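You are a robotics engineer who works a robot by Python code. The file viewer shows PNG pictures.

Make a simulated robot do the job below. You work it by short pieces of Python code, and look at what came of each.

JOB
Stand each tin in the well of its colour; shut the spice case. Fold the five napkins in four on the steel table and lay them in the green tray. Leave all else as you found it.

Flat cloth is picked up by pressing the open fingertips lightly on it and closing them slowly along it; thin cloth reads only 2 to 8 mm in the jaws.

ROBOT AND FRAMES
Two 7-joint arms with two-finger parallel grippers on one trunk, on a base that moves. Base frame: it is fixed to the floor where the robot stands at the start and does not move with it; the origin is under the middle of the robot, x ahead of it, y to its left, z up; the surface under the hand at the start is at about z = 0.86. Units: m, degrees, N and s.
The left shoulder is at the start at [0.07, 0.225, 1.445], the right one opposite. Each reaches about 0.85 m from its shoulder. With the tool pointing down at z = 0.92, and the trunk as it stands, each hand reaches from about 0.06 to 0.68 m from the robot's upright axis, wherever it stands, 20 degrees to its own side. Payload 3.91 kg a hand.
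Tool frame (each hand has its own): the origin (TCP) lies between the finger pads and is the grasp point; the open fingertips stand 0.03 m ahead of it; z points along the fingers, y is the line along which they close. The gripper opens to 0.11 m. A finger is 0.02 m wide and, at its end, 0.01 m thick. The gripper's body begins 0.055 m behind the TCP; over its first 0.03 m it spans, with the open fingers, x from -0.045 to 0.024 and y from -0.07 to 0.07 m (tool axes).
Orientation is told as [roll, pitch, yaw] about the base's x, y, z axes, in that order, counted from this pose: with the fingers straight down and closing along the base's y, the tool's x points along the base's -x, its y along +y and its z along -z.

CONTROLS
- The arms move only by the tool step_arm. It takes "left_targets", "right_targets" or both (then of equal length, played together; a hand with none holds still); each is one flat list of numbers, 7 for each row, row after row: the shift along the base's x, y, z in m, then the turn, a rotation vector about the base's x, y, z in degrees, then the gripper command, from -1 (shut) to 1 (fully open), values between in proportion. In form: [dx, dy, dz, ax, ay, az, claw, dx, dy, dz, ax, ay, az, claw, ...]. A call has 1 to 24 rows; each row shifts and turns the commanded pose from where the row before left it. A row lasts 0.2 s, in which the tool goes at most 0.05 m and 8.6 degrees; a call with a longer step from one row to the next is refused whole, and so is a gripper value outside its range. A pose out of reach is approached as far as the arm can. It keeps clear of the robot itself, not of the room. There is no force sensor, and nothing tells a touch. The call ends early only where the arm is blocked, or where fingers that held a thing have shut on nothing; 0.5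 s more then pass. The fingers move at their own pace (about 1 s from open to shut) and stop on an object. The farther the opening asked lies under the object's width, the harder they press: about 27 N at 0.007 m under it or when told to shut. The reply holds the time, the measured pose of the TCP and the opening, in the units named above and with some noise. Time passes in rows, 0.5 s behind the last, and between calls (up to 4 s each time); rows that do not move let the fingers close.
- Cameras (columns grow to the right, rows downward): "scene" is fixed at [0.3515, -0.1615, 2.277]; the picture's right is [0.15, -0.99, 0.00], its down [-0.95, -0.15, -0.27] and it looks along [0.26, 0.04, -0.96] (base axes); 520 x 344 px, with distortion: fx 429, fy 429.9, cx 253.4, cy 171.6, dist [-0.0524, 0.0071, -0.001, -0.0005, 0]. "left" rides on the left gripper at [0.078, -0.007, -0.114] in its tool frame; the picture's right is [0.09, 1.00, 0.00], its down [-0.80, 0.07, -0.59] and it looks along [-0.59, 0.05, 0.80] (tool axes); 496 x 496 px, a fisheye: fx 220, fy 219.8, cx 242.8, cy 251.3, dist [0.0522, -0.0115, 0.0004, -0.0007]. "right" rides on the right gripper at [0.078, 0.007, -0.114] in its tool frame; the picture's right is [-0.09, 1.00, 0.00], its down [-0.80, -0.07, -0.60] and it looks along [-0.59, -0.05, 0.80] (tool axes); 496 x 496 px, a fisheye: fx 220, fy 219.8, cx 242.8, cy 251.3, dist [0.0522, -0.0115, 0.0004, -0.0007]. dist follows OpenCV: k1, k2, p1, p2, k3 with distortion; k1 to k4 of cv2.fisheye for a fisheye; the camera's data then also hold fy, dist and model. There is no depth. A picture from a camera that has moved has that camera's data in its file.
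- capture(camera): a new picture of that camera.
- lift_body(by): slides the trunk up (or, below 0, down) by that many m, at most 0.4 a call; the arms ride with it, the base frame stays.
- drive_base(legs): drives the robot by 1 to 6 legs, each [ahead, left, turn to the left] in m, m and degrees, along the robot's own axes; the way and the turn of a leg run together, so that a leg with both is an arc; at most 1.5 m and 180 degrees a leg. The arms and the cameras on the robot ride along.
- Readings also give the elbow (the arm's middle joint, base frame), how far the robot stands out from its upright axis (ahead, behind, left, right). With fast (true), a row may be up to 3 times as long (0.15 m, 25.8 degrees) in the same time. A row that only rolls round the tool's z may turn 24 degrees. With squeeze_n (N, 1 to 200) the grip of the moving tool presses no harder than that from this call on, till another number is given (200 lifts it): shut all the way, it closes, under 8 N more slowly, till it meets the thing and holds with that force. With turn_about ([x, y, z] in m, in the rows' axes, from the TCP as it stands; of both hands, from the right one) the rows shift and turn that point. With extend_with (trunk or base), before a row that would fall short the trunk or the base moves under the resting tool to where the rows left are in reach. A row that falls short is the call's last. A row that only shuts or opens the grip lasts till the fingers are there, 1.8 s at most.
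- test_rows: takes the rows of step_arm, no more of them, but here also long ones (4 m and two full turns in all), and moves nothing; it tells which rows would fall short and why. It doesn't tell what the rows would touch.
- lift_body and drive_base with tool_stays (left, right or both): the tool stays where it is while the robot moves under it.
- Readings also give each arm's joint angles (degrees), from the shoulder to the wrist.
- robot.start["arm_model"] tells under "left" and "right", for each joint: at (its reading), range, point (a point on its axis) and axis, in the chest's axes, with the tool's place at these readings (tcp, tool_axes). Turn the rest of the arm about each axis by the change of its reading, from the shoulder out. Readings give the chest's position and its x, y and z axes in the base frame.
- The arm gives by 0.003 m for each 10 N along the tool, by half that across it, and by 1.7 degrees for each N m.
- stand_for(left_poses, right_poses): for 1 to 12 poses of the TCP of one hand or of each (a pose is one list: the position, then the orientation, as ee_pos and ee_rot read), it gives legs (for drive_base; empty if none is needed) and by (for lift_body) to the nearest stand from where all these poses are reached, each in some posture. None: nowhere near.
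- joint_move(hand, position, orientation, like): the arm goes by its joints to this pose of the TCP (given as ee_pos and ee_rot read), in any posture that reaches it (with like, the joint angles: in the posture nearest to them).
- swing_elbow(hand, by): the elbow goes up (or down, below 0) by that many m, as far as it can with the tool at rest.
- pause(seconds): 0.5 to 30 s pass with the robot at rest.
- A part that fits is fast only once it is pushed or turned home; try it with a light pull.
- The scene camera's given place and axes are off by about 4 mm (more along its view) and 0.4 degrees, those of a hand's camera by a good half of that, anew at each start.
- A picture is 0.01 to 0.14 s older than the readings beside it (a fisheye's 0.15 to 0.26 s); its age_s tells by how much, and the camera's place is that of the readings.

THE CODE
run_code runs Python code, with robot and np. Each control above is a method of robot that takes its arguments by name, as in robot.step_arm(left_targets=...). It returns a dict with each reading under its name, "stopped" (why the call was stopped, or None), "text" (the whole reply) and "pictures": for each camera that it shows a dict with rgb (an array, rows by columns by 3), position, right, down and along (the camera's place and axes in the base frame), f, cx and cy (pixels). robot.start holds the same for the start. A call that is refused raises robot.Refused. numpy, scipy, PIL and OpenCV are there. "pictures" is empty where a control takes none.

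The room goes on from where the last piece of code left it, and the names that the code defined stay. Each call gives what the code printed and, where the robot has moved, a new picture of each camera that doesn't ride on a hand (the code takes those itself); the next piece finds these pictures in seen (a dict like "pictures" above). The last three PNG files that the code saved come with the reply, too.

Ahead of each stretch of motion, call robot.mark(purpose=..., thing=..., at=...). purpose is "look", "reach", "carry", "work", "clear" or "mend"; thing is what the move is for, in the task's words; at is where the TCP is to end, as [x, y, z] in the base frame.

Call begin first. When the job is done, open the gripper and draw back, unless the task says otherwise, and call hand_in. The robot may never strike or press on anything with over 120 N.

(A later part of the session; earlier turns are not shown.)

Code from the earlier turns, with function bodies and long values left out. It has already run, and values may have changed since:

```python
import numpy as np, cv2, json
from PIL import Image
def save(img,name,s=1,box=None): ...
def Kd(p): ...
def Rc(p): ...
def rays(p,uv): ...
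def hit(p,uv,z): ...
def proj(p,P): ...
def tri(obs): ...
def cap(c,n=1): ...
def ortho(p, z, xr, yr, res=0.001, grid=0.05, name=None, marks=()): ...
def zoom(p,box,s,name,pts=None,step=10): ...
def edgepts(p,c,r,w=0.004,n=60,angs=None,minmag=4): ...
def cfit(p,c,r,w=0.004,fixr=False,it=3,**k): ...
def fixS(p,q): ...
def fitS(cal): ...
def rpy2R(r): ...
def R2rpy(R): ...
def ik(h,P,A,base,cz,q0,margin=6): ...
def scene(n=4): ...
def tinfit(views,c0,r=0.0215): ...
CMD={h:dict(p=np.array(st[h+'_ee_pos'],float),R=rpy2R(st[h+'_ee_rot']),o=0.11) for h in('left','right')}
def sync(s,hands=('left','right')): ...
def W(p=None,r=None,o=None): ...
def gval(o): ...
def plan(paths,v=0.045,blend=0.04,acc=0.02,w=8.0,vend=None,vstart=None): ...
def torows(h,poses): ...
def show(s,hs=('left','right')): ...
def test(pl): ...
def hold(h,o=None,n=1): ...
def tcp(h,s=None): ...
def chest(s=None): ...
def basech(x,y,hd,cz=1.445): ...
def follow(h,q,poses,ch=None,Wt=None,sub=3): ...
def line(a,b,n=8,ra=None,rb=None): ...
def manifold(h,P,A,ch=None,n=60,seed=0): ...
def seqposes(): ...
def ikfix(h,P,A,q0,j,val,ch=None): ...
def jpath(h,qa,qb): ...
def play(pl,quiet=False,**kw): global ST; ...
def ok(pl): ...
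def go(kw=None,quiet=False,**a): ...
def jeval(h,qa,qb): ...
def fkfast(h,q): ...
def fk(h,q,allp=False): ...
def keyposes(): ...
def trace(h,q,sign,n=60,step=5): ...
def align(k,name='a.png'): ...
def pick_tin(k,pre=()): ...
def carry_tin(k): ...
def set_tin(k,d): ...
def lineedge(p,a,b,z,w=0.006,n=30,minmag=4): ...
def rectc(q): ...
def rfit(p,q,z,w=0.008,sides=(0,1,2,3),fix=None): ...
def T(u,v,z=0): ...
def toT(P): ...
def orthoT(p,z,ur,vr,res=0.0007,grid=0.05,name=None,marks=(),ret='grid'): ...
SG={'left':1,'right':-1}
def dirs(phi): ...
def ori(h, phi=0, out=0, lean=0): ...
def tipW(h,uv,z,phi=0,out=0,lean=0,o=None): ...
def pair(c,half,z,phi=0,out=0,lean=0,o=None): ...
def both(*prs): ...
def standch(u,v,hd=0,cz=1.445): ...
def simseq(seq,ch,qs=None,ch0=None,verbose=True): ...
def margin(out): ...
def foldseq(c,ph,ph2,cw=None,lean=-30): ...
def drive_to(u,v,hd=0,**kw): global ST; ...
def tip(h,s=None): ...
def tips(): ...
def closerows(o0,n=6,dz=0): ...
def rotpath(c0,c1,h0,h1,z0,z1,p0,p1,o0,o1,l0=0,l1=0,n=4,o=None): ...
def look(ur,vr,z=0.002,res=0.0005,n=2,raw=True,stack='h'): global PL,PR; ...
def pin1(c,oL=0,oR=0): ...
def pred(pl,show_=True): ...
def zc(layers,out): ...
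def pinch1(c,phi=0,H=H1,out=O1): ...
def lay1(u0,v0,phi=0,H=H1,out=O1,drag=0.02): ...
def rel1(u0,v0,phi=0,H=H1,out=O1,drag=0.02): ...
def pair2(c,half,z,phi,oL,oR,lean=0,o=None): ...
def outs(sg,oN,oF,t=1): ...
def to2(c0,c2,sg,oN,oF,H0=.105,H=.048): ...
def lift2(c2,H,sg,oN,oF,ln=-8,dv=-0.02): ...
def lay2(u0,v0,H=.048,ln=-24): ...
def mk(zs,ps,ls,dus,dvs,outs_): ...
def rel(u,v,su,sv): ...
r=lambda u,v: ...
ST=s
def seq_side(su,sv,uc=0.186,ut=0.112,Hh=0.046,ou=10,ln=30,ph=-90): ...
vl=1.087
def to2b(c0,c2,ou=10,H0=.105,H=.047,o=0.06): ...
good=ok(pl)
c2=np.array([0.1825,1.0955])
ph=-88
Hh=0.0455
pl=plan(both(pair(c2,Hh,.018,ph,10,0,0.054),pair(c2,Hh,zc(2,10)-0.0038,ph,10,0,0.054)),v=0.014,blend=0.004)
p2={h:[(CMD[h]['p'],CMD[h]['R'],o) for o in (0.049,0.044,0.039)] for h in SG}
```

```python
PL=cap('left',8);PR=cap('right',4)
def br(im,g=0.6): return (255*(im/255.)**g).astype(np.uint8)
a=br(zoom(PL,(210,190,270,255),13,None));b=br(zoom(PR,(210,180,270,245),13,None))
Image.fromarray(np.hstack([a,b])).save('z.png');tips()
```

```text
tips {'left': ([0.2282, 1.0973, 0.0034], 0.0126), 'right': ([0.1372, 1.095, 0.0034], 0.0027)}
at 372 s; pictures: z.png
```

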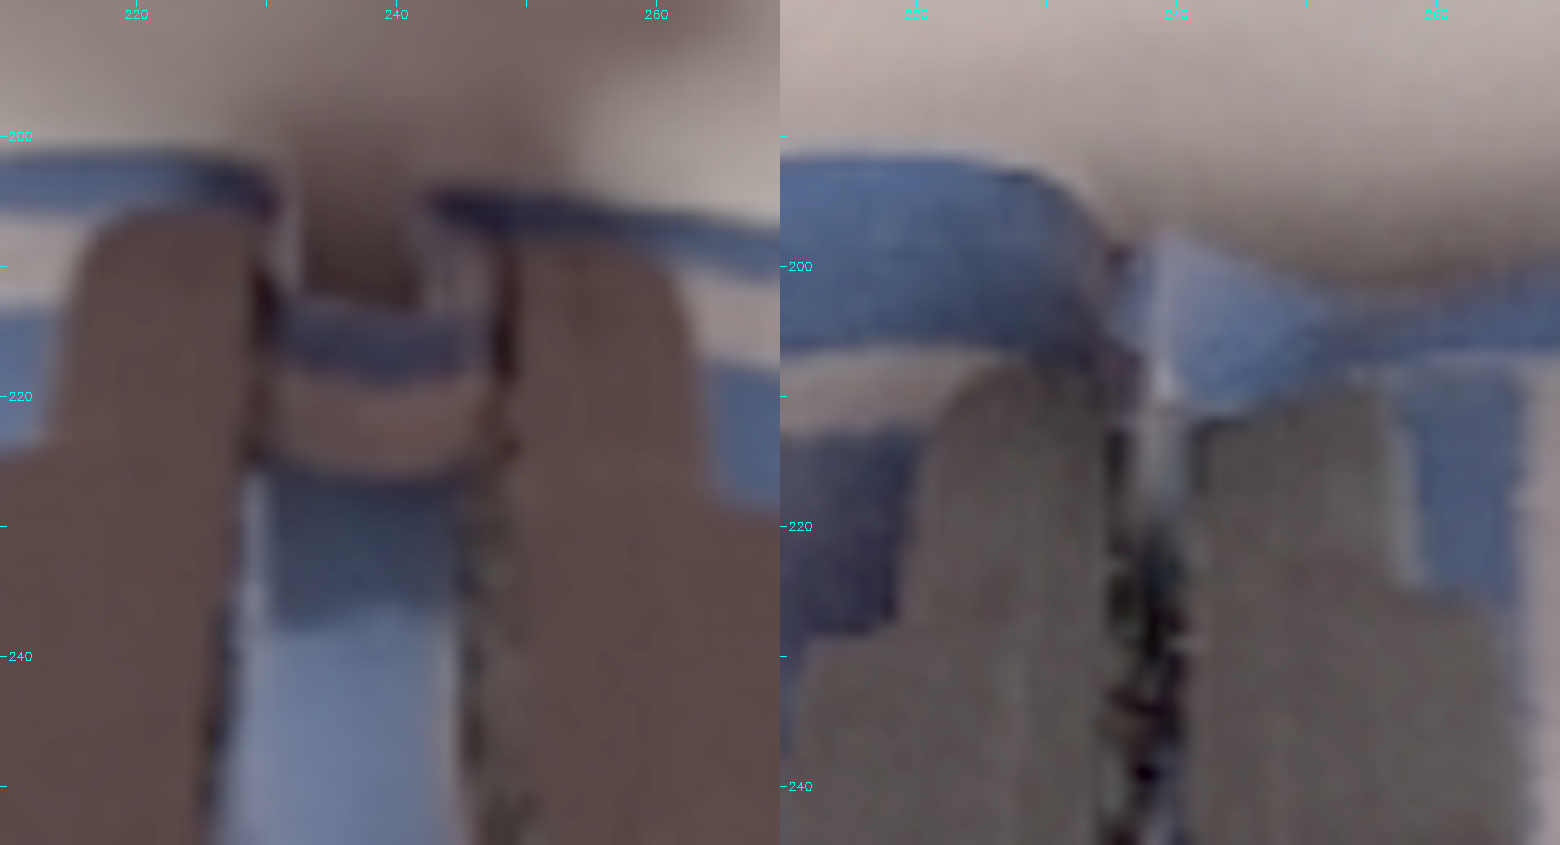

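```python
robot.mark(purpose='mend',thing='blue napkin (left pinch holds one layer only)',at=[float(x) for x in T(0.233,1.0915,0.03)])
far=np.array([0.2275,1.097])
go(left=[tipW('left',far,.0065,ph,10,0)],v=0.008,quiet=True)
w=tipW('left',far+[0,-0.0055],.0065,ph,10,0,0.026)
play({'left':[(np.array(w['p']),w['r'],0.026)]*2},True)
go(left=[tipW('left',far+[0,-0.0055],zc(2,10)-0.0035,ph,10,0)],v=0.008,quiet=True)
play({'left':[(CMD['left']['p'],CMD['left']['R'],o) for o in (0.02,0.014,0.0)]},True,squeeze_n=25);tips()
look((0.08,0.30),(0.93,1.25),z=0.003,res=0.0004,raw=False)
a=br(zoom(PL,(210,190,270,255),13,None));b=br(zoom(PR,(210,180,270,245),13,None))
Image.fromarray(np.hstack([a,b])).save('z.png')
```

```text
tips {'left': ([0.2277, 1.0916, 0.0036], 0.0122), 'right': ([0.1371, 1.0952, 0.0033], 0.0027)}
at 375 s; pictures: scene, o.png, z.png
```

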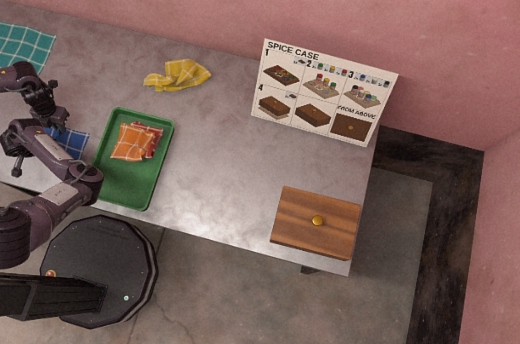

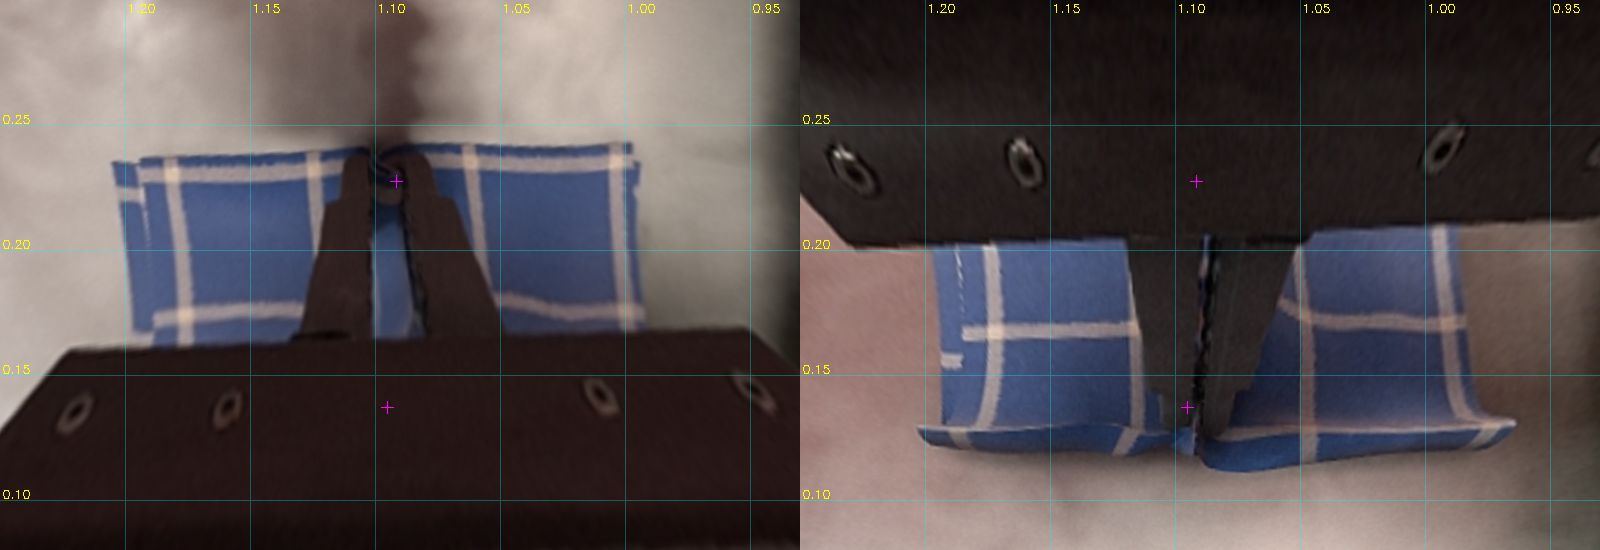

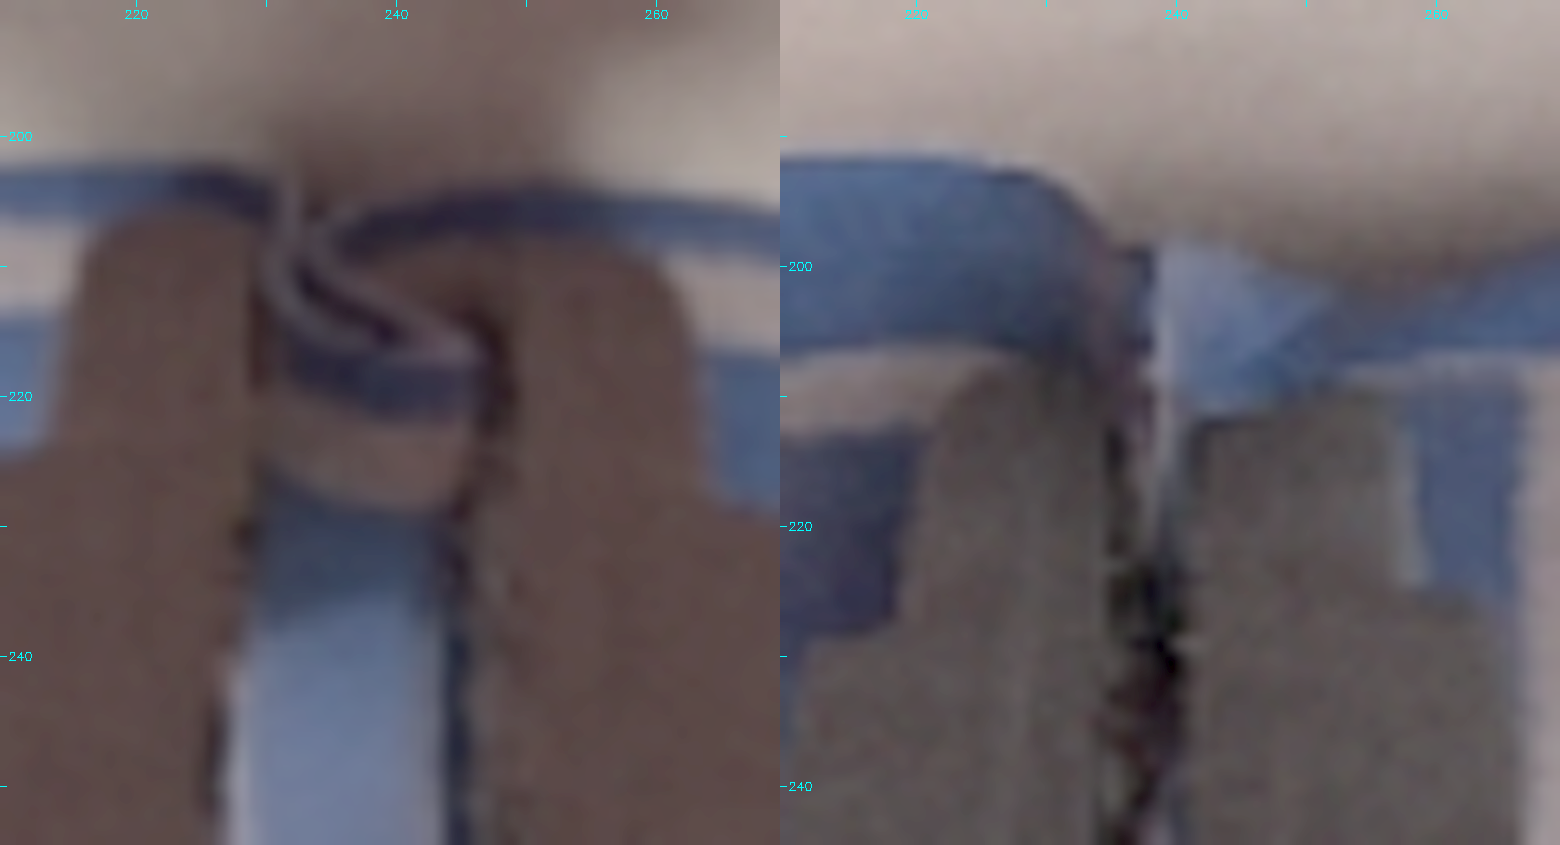

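```python
robot.mark(purpose='work',thing='blue napkin (second fold)',at=[float(x) for x in T(0.282,1.11,0.16)])
c2=np.array([0.1825,1.093]);ph=-91.5
go(**both(pair(c2,0.0458,0.008,ph,10,0),pair(c2,0.046,0.035,ph,10,0)),v=0.014,blend=0.003,quiet=True);tips()
look((0.08,0.30),(0.93,1.25),z=0.003,res=0.0004,raw=False)
a=br(zoom(PL,(170,170,310,280),6,None));b=br(zoom(PR,(170,160,310,270),6,None))
Image.fromarray(np.hstack([a,b])).save('z.png')
```

```text
tips {'left': ([0.2284, 1.0928, 0.035], 0.0083), 'right': ([0.137, 1.0943, 0.0355], 0.0027)}
at 376 s; pictures: scene, o.png, z.png
```

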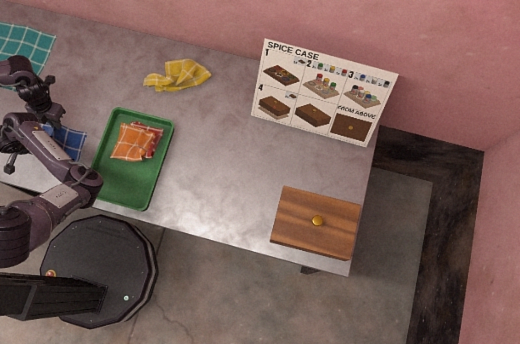

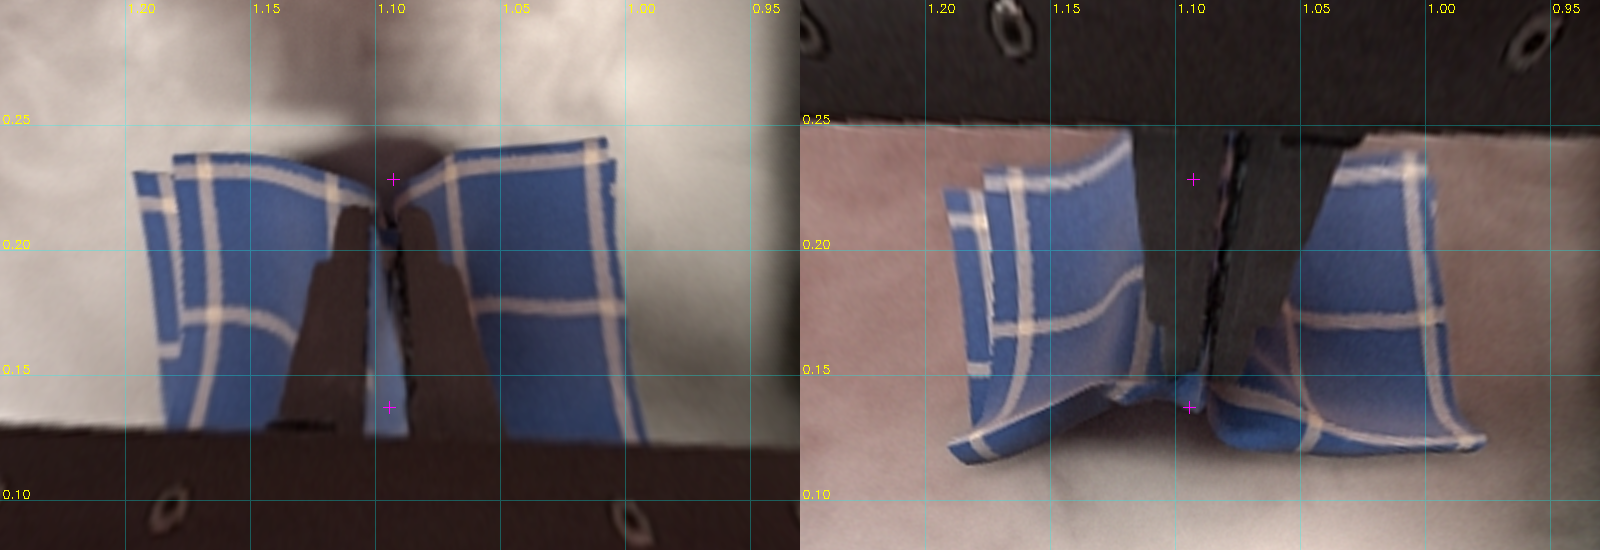

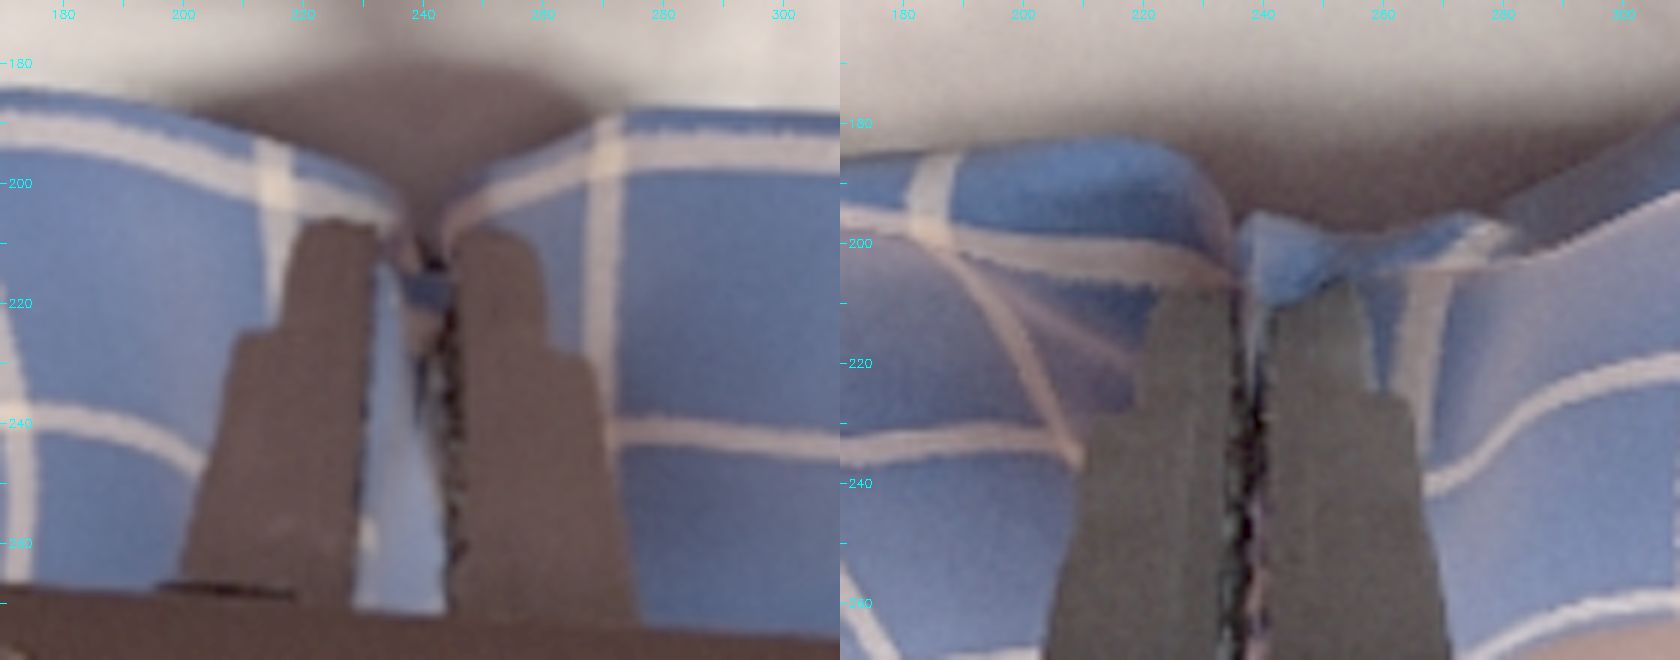

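```python
Hh=0.0456
pl=plan(both(*mk([.075,.115,.134],[-62,-30,0],[-1,-3,-5],[.03,.07,.10],[-.008,-.016,-.02],[11,12,12])),v=0.028,blend=0.02,w=6.5);print(ok(pl),pred(pl))
play(pl,True);tips();print(ST['left_joint angles'],ST['right_joint angles'])
PL=cap('left',2);PR=cap('right',2)
a=zoom(PL,(175,120,315,260),6,None);b=zoom(PR,(175,120,315,260),6,None)
Image.fromarray(br(np.hstack([a,b]),0.8)).save('z.png')
```

```text
pred left min [  60.   12. -101.   57.  -73.  -19.  -41.] max [ 66.  33. -76.  83. -71.  -4.  40.]
  pred right min [ 34.   5. -77.  73. -73. -64.  45.] max [ 61.  18. -72.  85. -69. -23. 135.]
True 10.848126705809563
tips {'left': ([0.2826, 1.1186, 0.1347], 0.0031), 'right': ([0.2824, 1.0293, 0.1348], 0.0025)}
[59.8, 34.1, -76.1, 84.7, -70.3, -18.7, 40.8] [59.5, 17.7, -75.0, 75.5, -72.3, -25.3, 45.8]
at 380 s; pictures: scene, z.png
```

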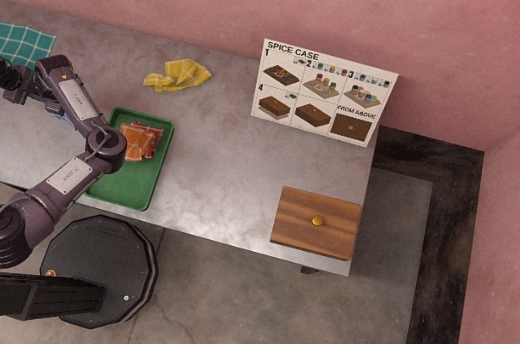

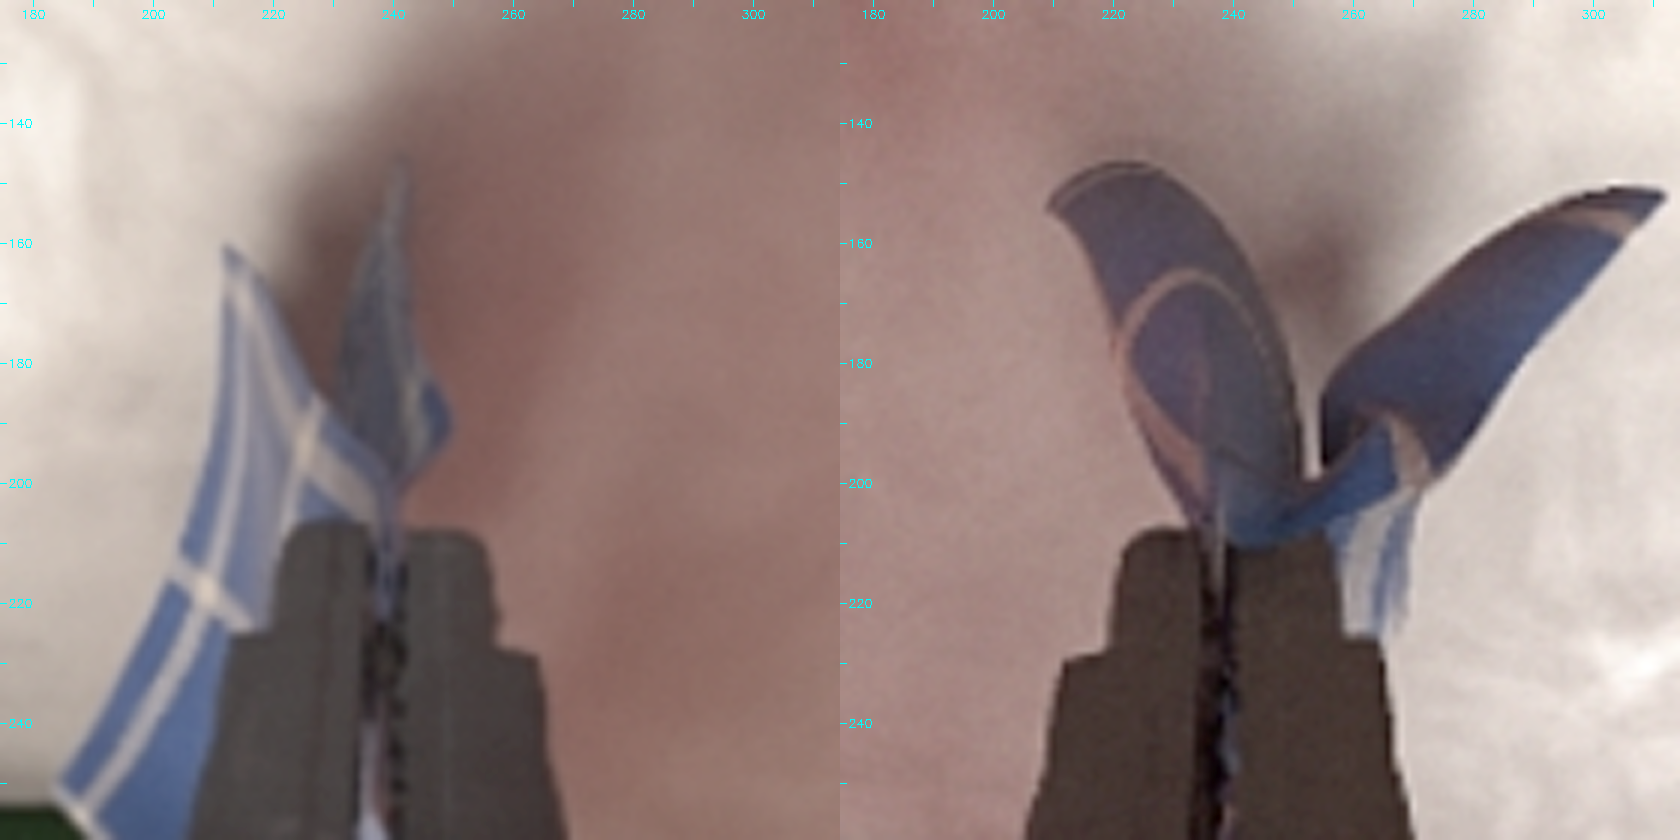

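```python
r_=tri([(PL,(183,251)),(PR,(312,152))]);print(r_)
try: print(toT(r_[0]).round(3))
except Exception as e: print(toT(r_).round(3))
```

```text
(array([0.7642, 0.4966, 0.9269]), [array([ 1.7, -0.3]), array([2.6, 0.3])])
[0.22  1.005 0.067]
at 380 s; pictures: none, as the robot has not moved
```

```python
vl=1.073
p0=[pair((0.30,vl),Hh,.125,0,12,-20),pair((0.30,vl),Hh,.112,0,12,-36)]
p1=[pair((0.225,vl),Hh,.088,0,12,-38),pair((0.178,vl),Hh,.054,0,12,-37),pair((0.134,vl),Hh,.02,0,12,-34)]
pl=plan(both(*p0,*p1),v=0.022,blend=0.015);good=ok(pl);print(good,pred(pl))
if good:
    play(pl,True);tips();print(ST['left_joint angles'],ST['right_joint angles'])
    look((0.08,0.30),(0.95,1.2),z=0.004,res=0.0004)
```

```text
pred left min [  38.   36. -110.   87.  -64.  -48.   -3.] max [ 58.  49. -77. 109.  19. -23.  39.]
  pred right min [  50.   19. -121.   78.  -67.  -59.   20.] max [ 58.  30. -77. 102.   8. -29.  44.]
True 17.315994546121104
tips {'left': ([0.1336, 1.1181, 0.021], 0.0031), 'right': ([0.1336, 1.0288, 0.0211], 0.0025)}
[38.6, 46.6, -111.3, 106.8, 20.9, -47.0, -3.2] [51.2, 25.0, -122.4, 100.0, 8.3, -59.3, 21.6]
at 384 s; pictures: scene, o.png, h.png
```

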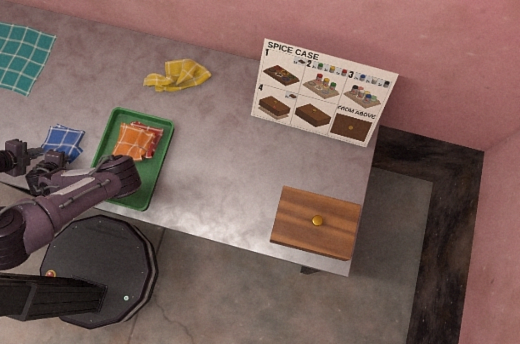

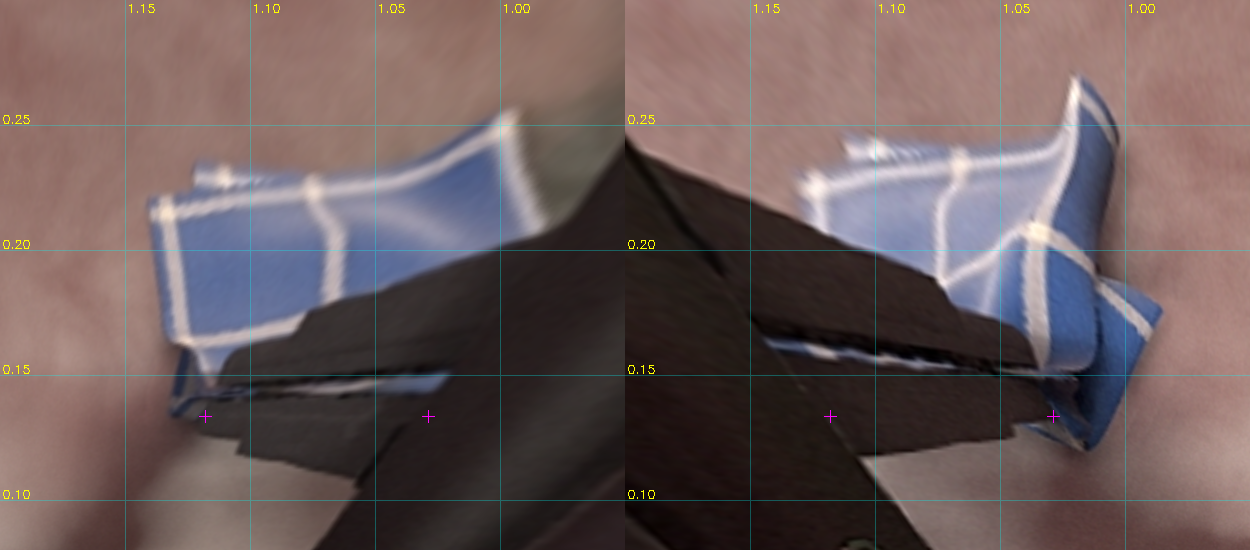

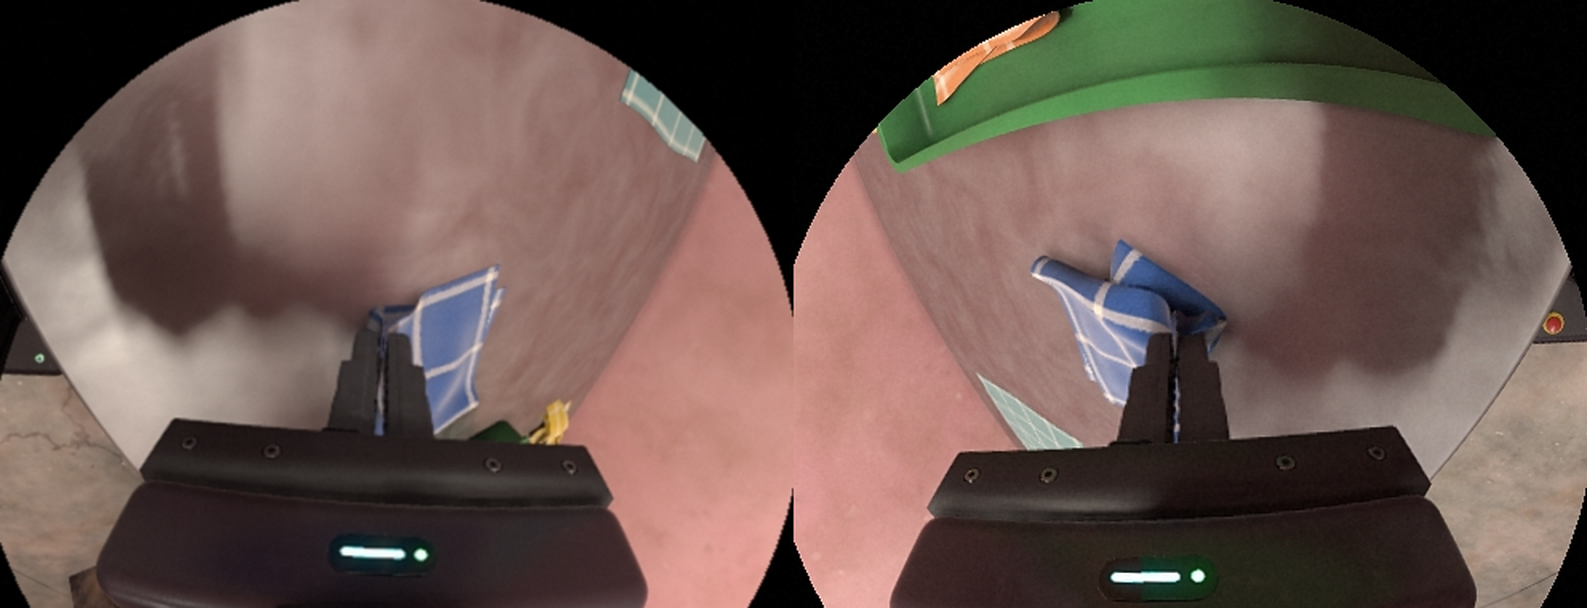

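```python
robot.mark(purpose='mend',thing='blue napkin (kink at the right hand)',at=[float(x) for x in T(0.118,1.008,0.044)])
play({'right':hold('right',0.013,1)},True)
go(right=[tipW('right',(0.135,vl-0.0456-0.015),.018,0,12,-34)],v=0.008,quiet=True);tips()
PR=cap('right',2);A=br(zoom(PR,(140,130,300,270),5,None),0.8)
play({'right':hold('right',0.0,1)},True);tips()
look((0.08,0.30),(0.95,1.2),z=0.004,res=0.0004,raw=False);B=br(zoom(PR,(140,130,300,270),5,None),0.8)
Image.fromarray(np.hstack([A,B])).save('z.png')
```

```text
tips {'left': ([0.134, 1.1188, 0.0207], 0.0031), 'right': ([0.135, 1.0128, 0.0189], 0.0126)}
tips {'left': ([0.1339, 1.1188, 0.0207], 0.0031), 'right': ([0.1346, 1.0129, 0.0188], 0.0025)}
at 386 s; pictures: scene, o.png, z.png
```

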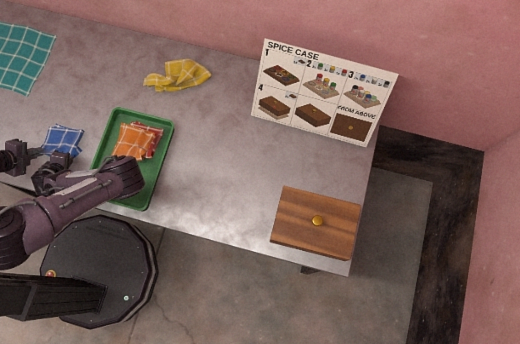

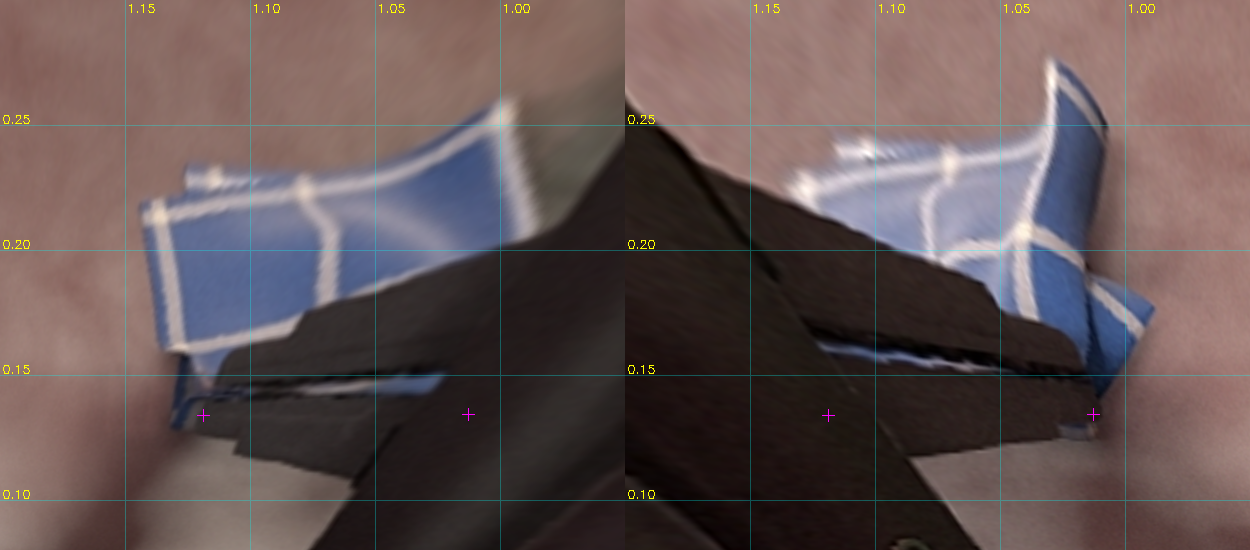

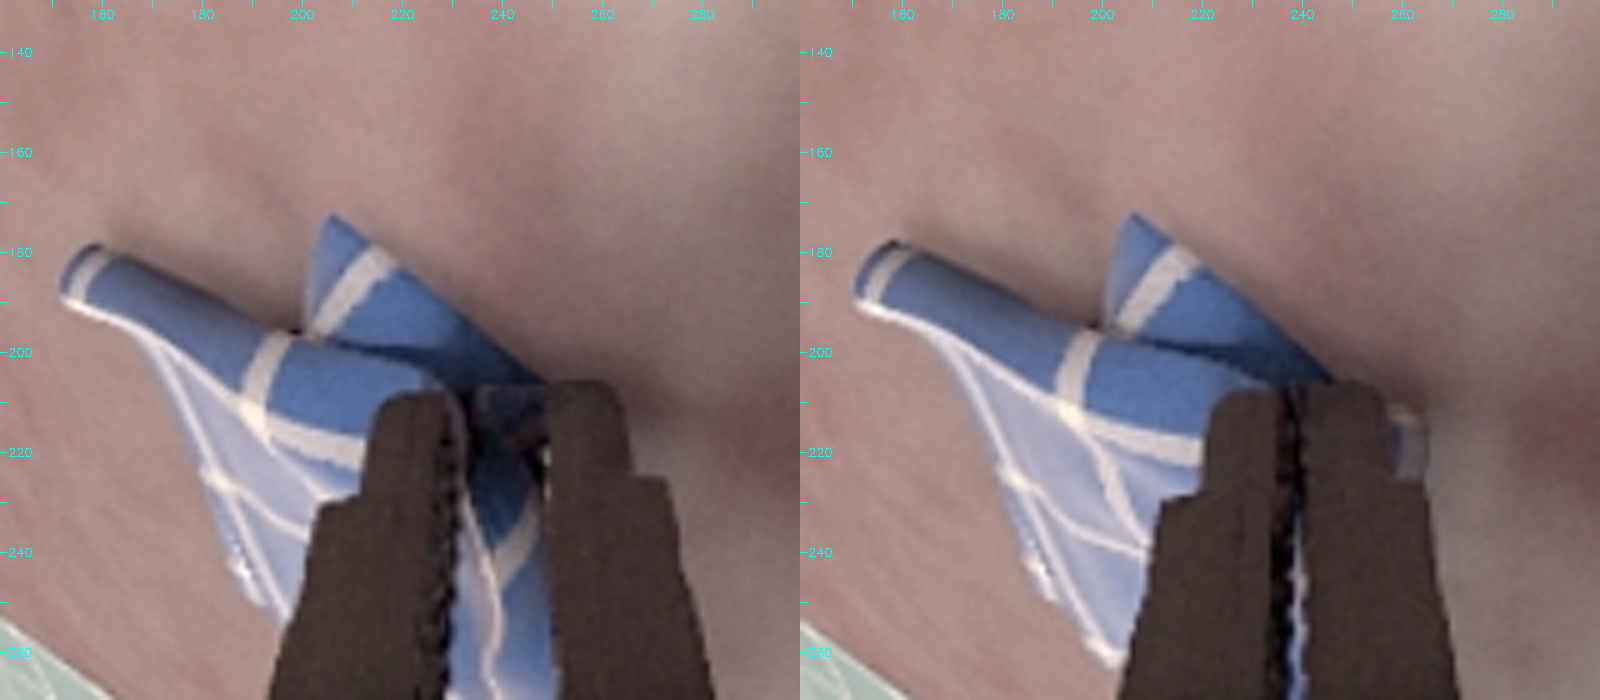

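```python
Hh=0.0526;vl=1.0657;vt=0.812
carry=[pair((0.185,vl),Hh,.085,0,12,-26),pair((0.23,vl-0.03),Hh,.155,0,12,-20),pair((0.265,0.90),Hh,.165,0,12,-22),pair((0.275,vt),Hh,.152,0,12,-26)]
lay=[pair((0.255,vt),Hh,.125,0,12,-32),pair((0.195,vt),Hh,.10,0,12,-34),pair((0.147,vt),Hh,.062,0,12,-34),pair((0.104,vt),Hh,.024,0,12,-33),pair((0.075,vt),Hh,.03,0,12,-33)]
pl=plan(both(*carry,*lay),v=0.035,blend=0.03);print(ok(pl),pred(pl))
```

```text
pred left min [  40.   -3. -117.   74.  -65.  -68.    2.] max [ 57.  50. -76. 112.  11. -41.  51.]
  pred right min [  18.   30. -117.  102.  -61.  -56.  -12.] max [ 52.  77. -73. 114.  21. -21.  47.]
True 19.239716506075993
at 386 s; pictures: scene
```

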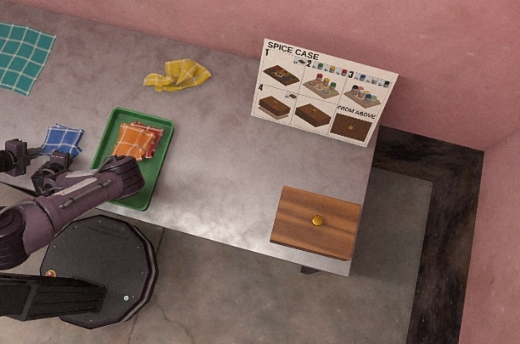

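```python
robot.mark(purpose='carry',thing='blue napkin to the green tray',at=[float(x) for x in T(0.088,vt+Hh,0.049)])
go(**both(*carry[:2]),v=0.03,blend=0.03,quiet=True);tips()
PL=cap('left',2);PR=cap('right',2)
a=zoom(PL,(165,120,315,270),5.5,None);b=zoom(PR,(175,120,325,270),5.5,None)
Image.fromarray(br(np.hstack([a,b]),0.8)).save('z.png')
```

```text
tips {'left': ([0.23, 1.0887, 0.1556], 0.0031), 'right': ([0.2301, 0.9834, 0.1551], 0.0025)}
at 389 s; pictures: scene, z.png
```

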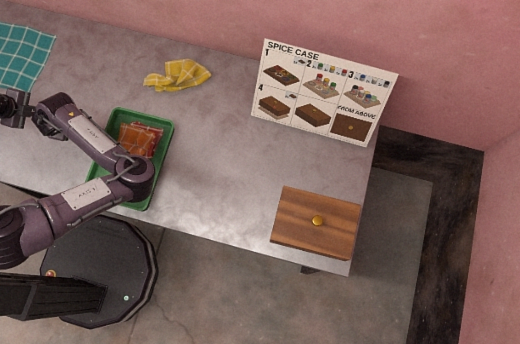

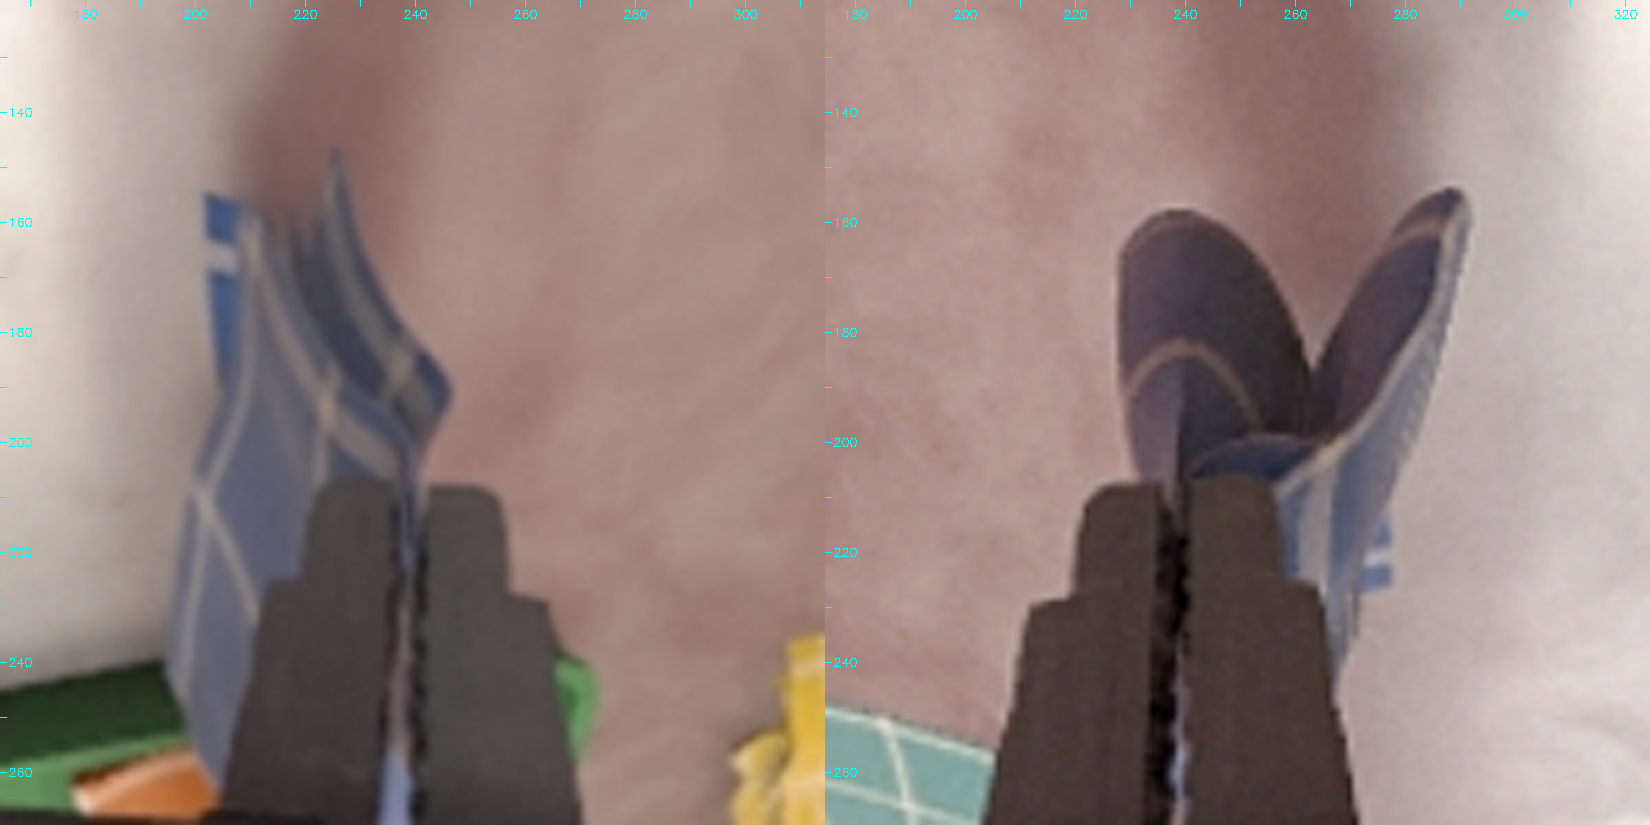

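```python
go(**both(*carry[2:]),v=0.035,blend=0.03,quiet=True)
lay=[pair((0.262,vt),Hh,.127,0,12,-32),pair((0.20,vt),Hh,.101,0,12,-34),pair((0.15,vt),Hh,.062,0,12,-34),pair((0.104,vt),Hh,.024,0,12,-33)]
go(**both(*lay),v=0.02,blend=0.015,quiet=True);tips();print(ST['left_joint angles'],ST['right_joint angles'])
look((0.02,0.34),(0.69,0.93),z=0.012,res=0.00035)
```

```text
tips {'left': ([0.1039, 0.8651, 0.0251], 0.0031), 'right': ([0.1042, 0.7597, 0.0249], 0.0025)}
[49.5, -3.3, -116.8, 81.6, -24.2, -64.1, 52.9] [23.6, 73.3, -96.5, 110.6, 17.2, -24.4, -8.8]
at 395 s; pictures: scene, o.png, h.png
```

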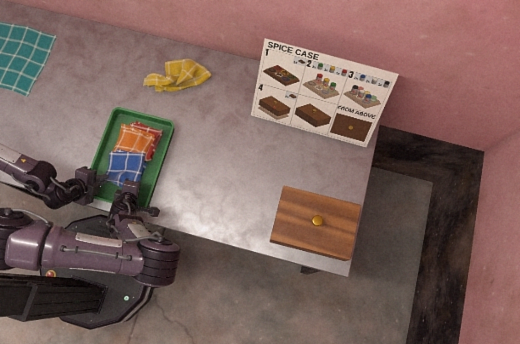

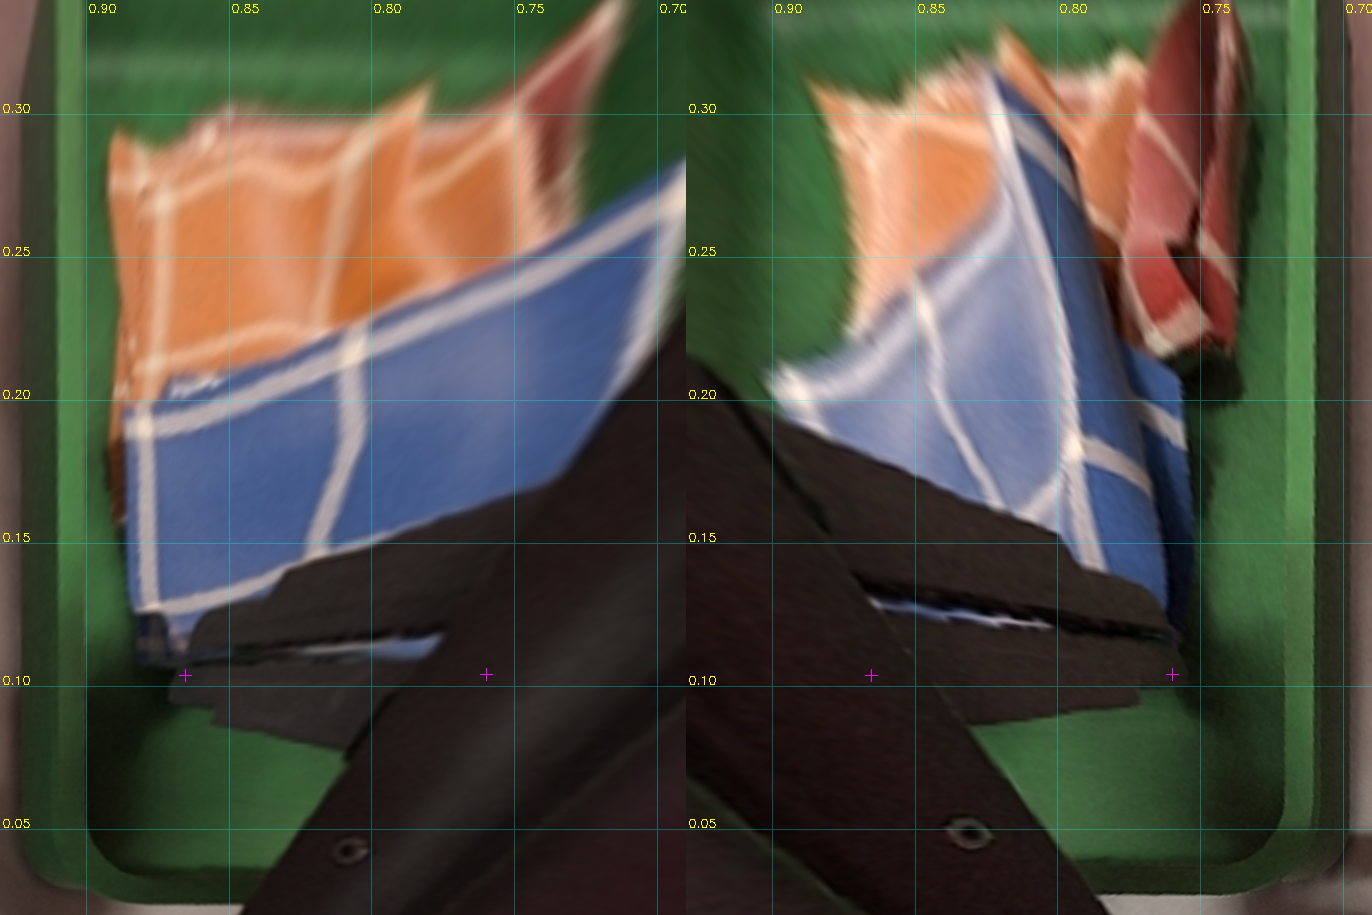

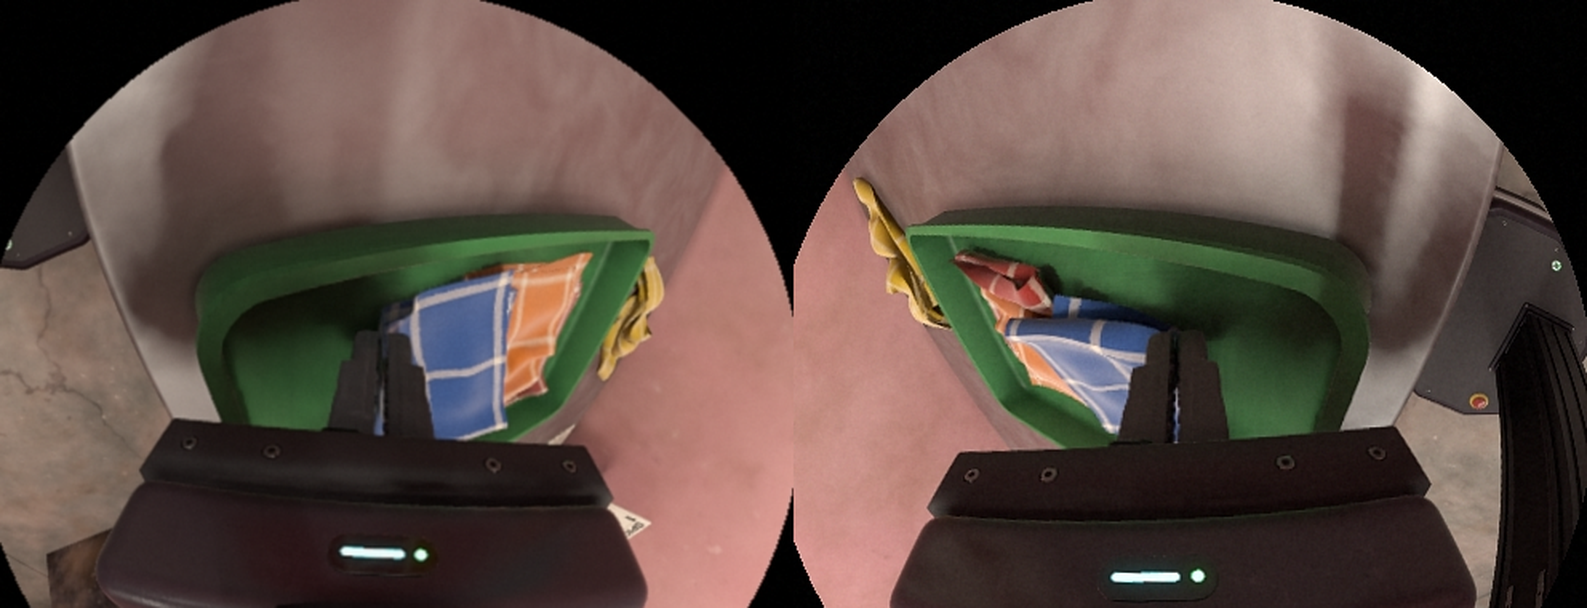

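```python
go(**both(pair((0.087,vt),Hh,.021,0,12,-34)),v=0.012,quiet=True)
robot.mark(purpose='clear',thing='blue napkin',at=[float(x) for x in T(0.12,vt+Hh,0.12)])
p1=pair((0.087,vt),Hh,.024,0,12,-34,0.021)
play({h:[(np.array(p1[h]['p']),p1[h]['r'],0.021)] for h in SG},True);
go(**both(pair((0.075,vt),Hh,.029,0,12,-34),pair((0.056,vt),Hh,.048,0,12,-34),pair((0.065,vt+0.003),0.055,.075,0,12,-26),pair((0.125,vt+0.01),0.062,.10,0,12,-12,0.045)),v=0.025,blend=0.012,quiet=True);tips()
look((0.02,0.34),(0.69,0.93),z=0.014,res=0.00035)
```

```text
tips {'left': ([0.1247, 0.8846, 0.1002], 0.0452), 'right': ([0.1255, 0.7605, 0.1008], 0.0445)}
at 400 s; pictures: scene, o.png, h.png
```

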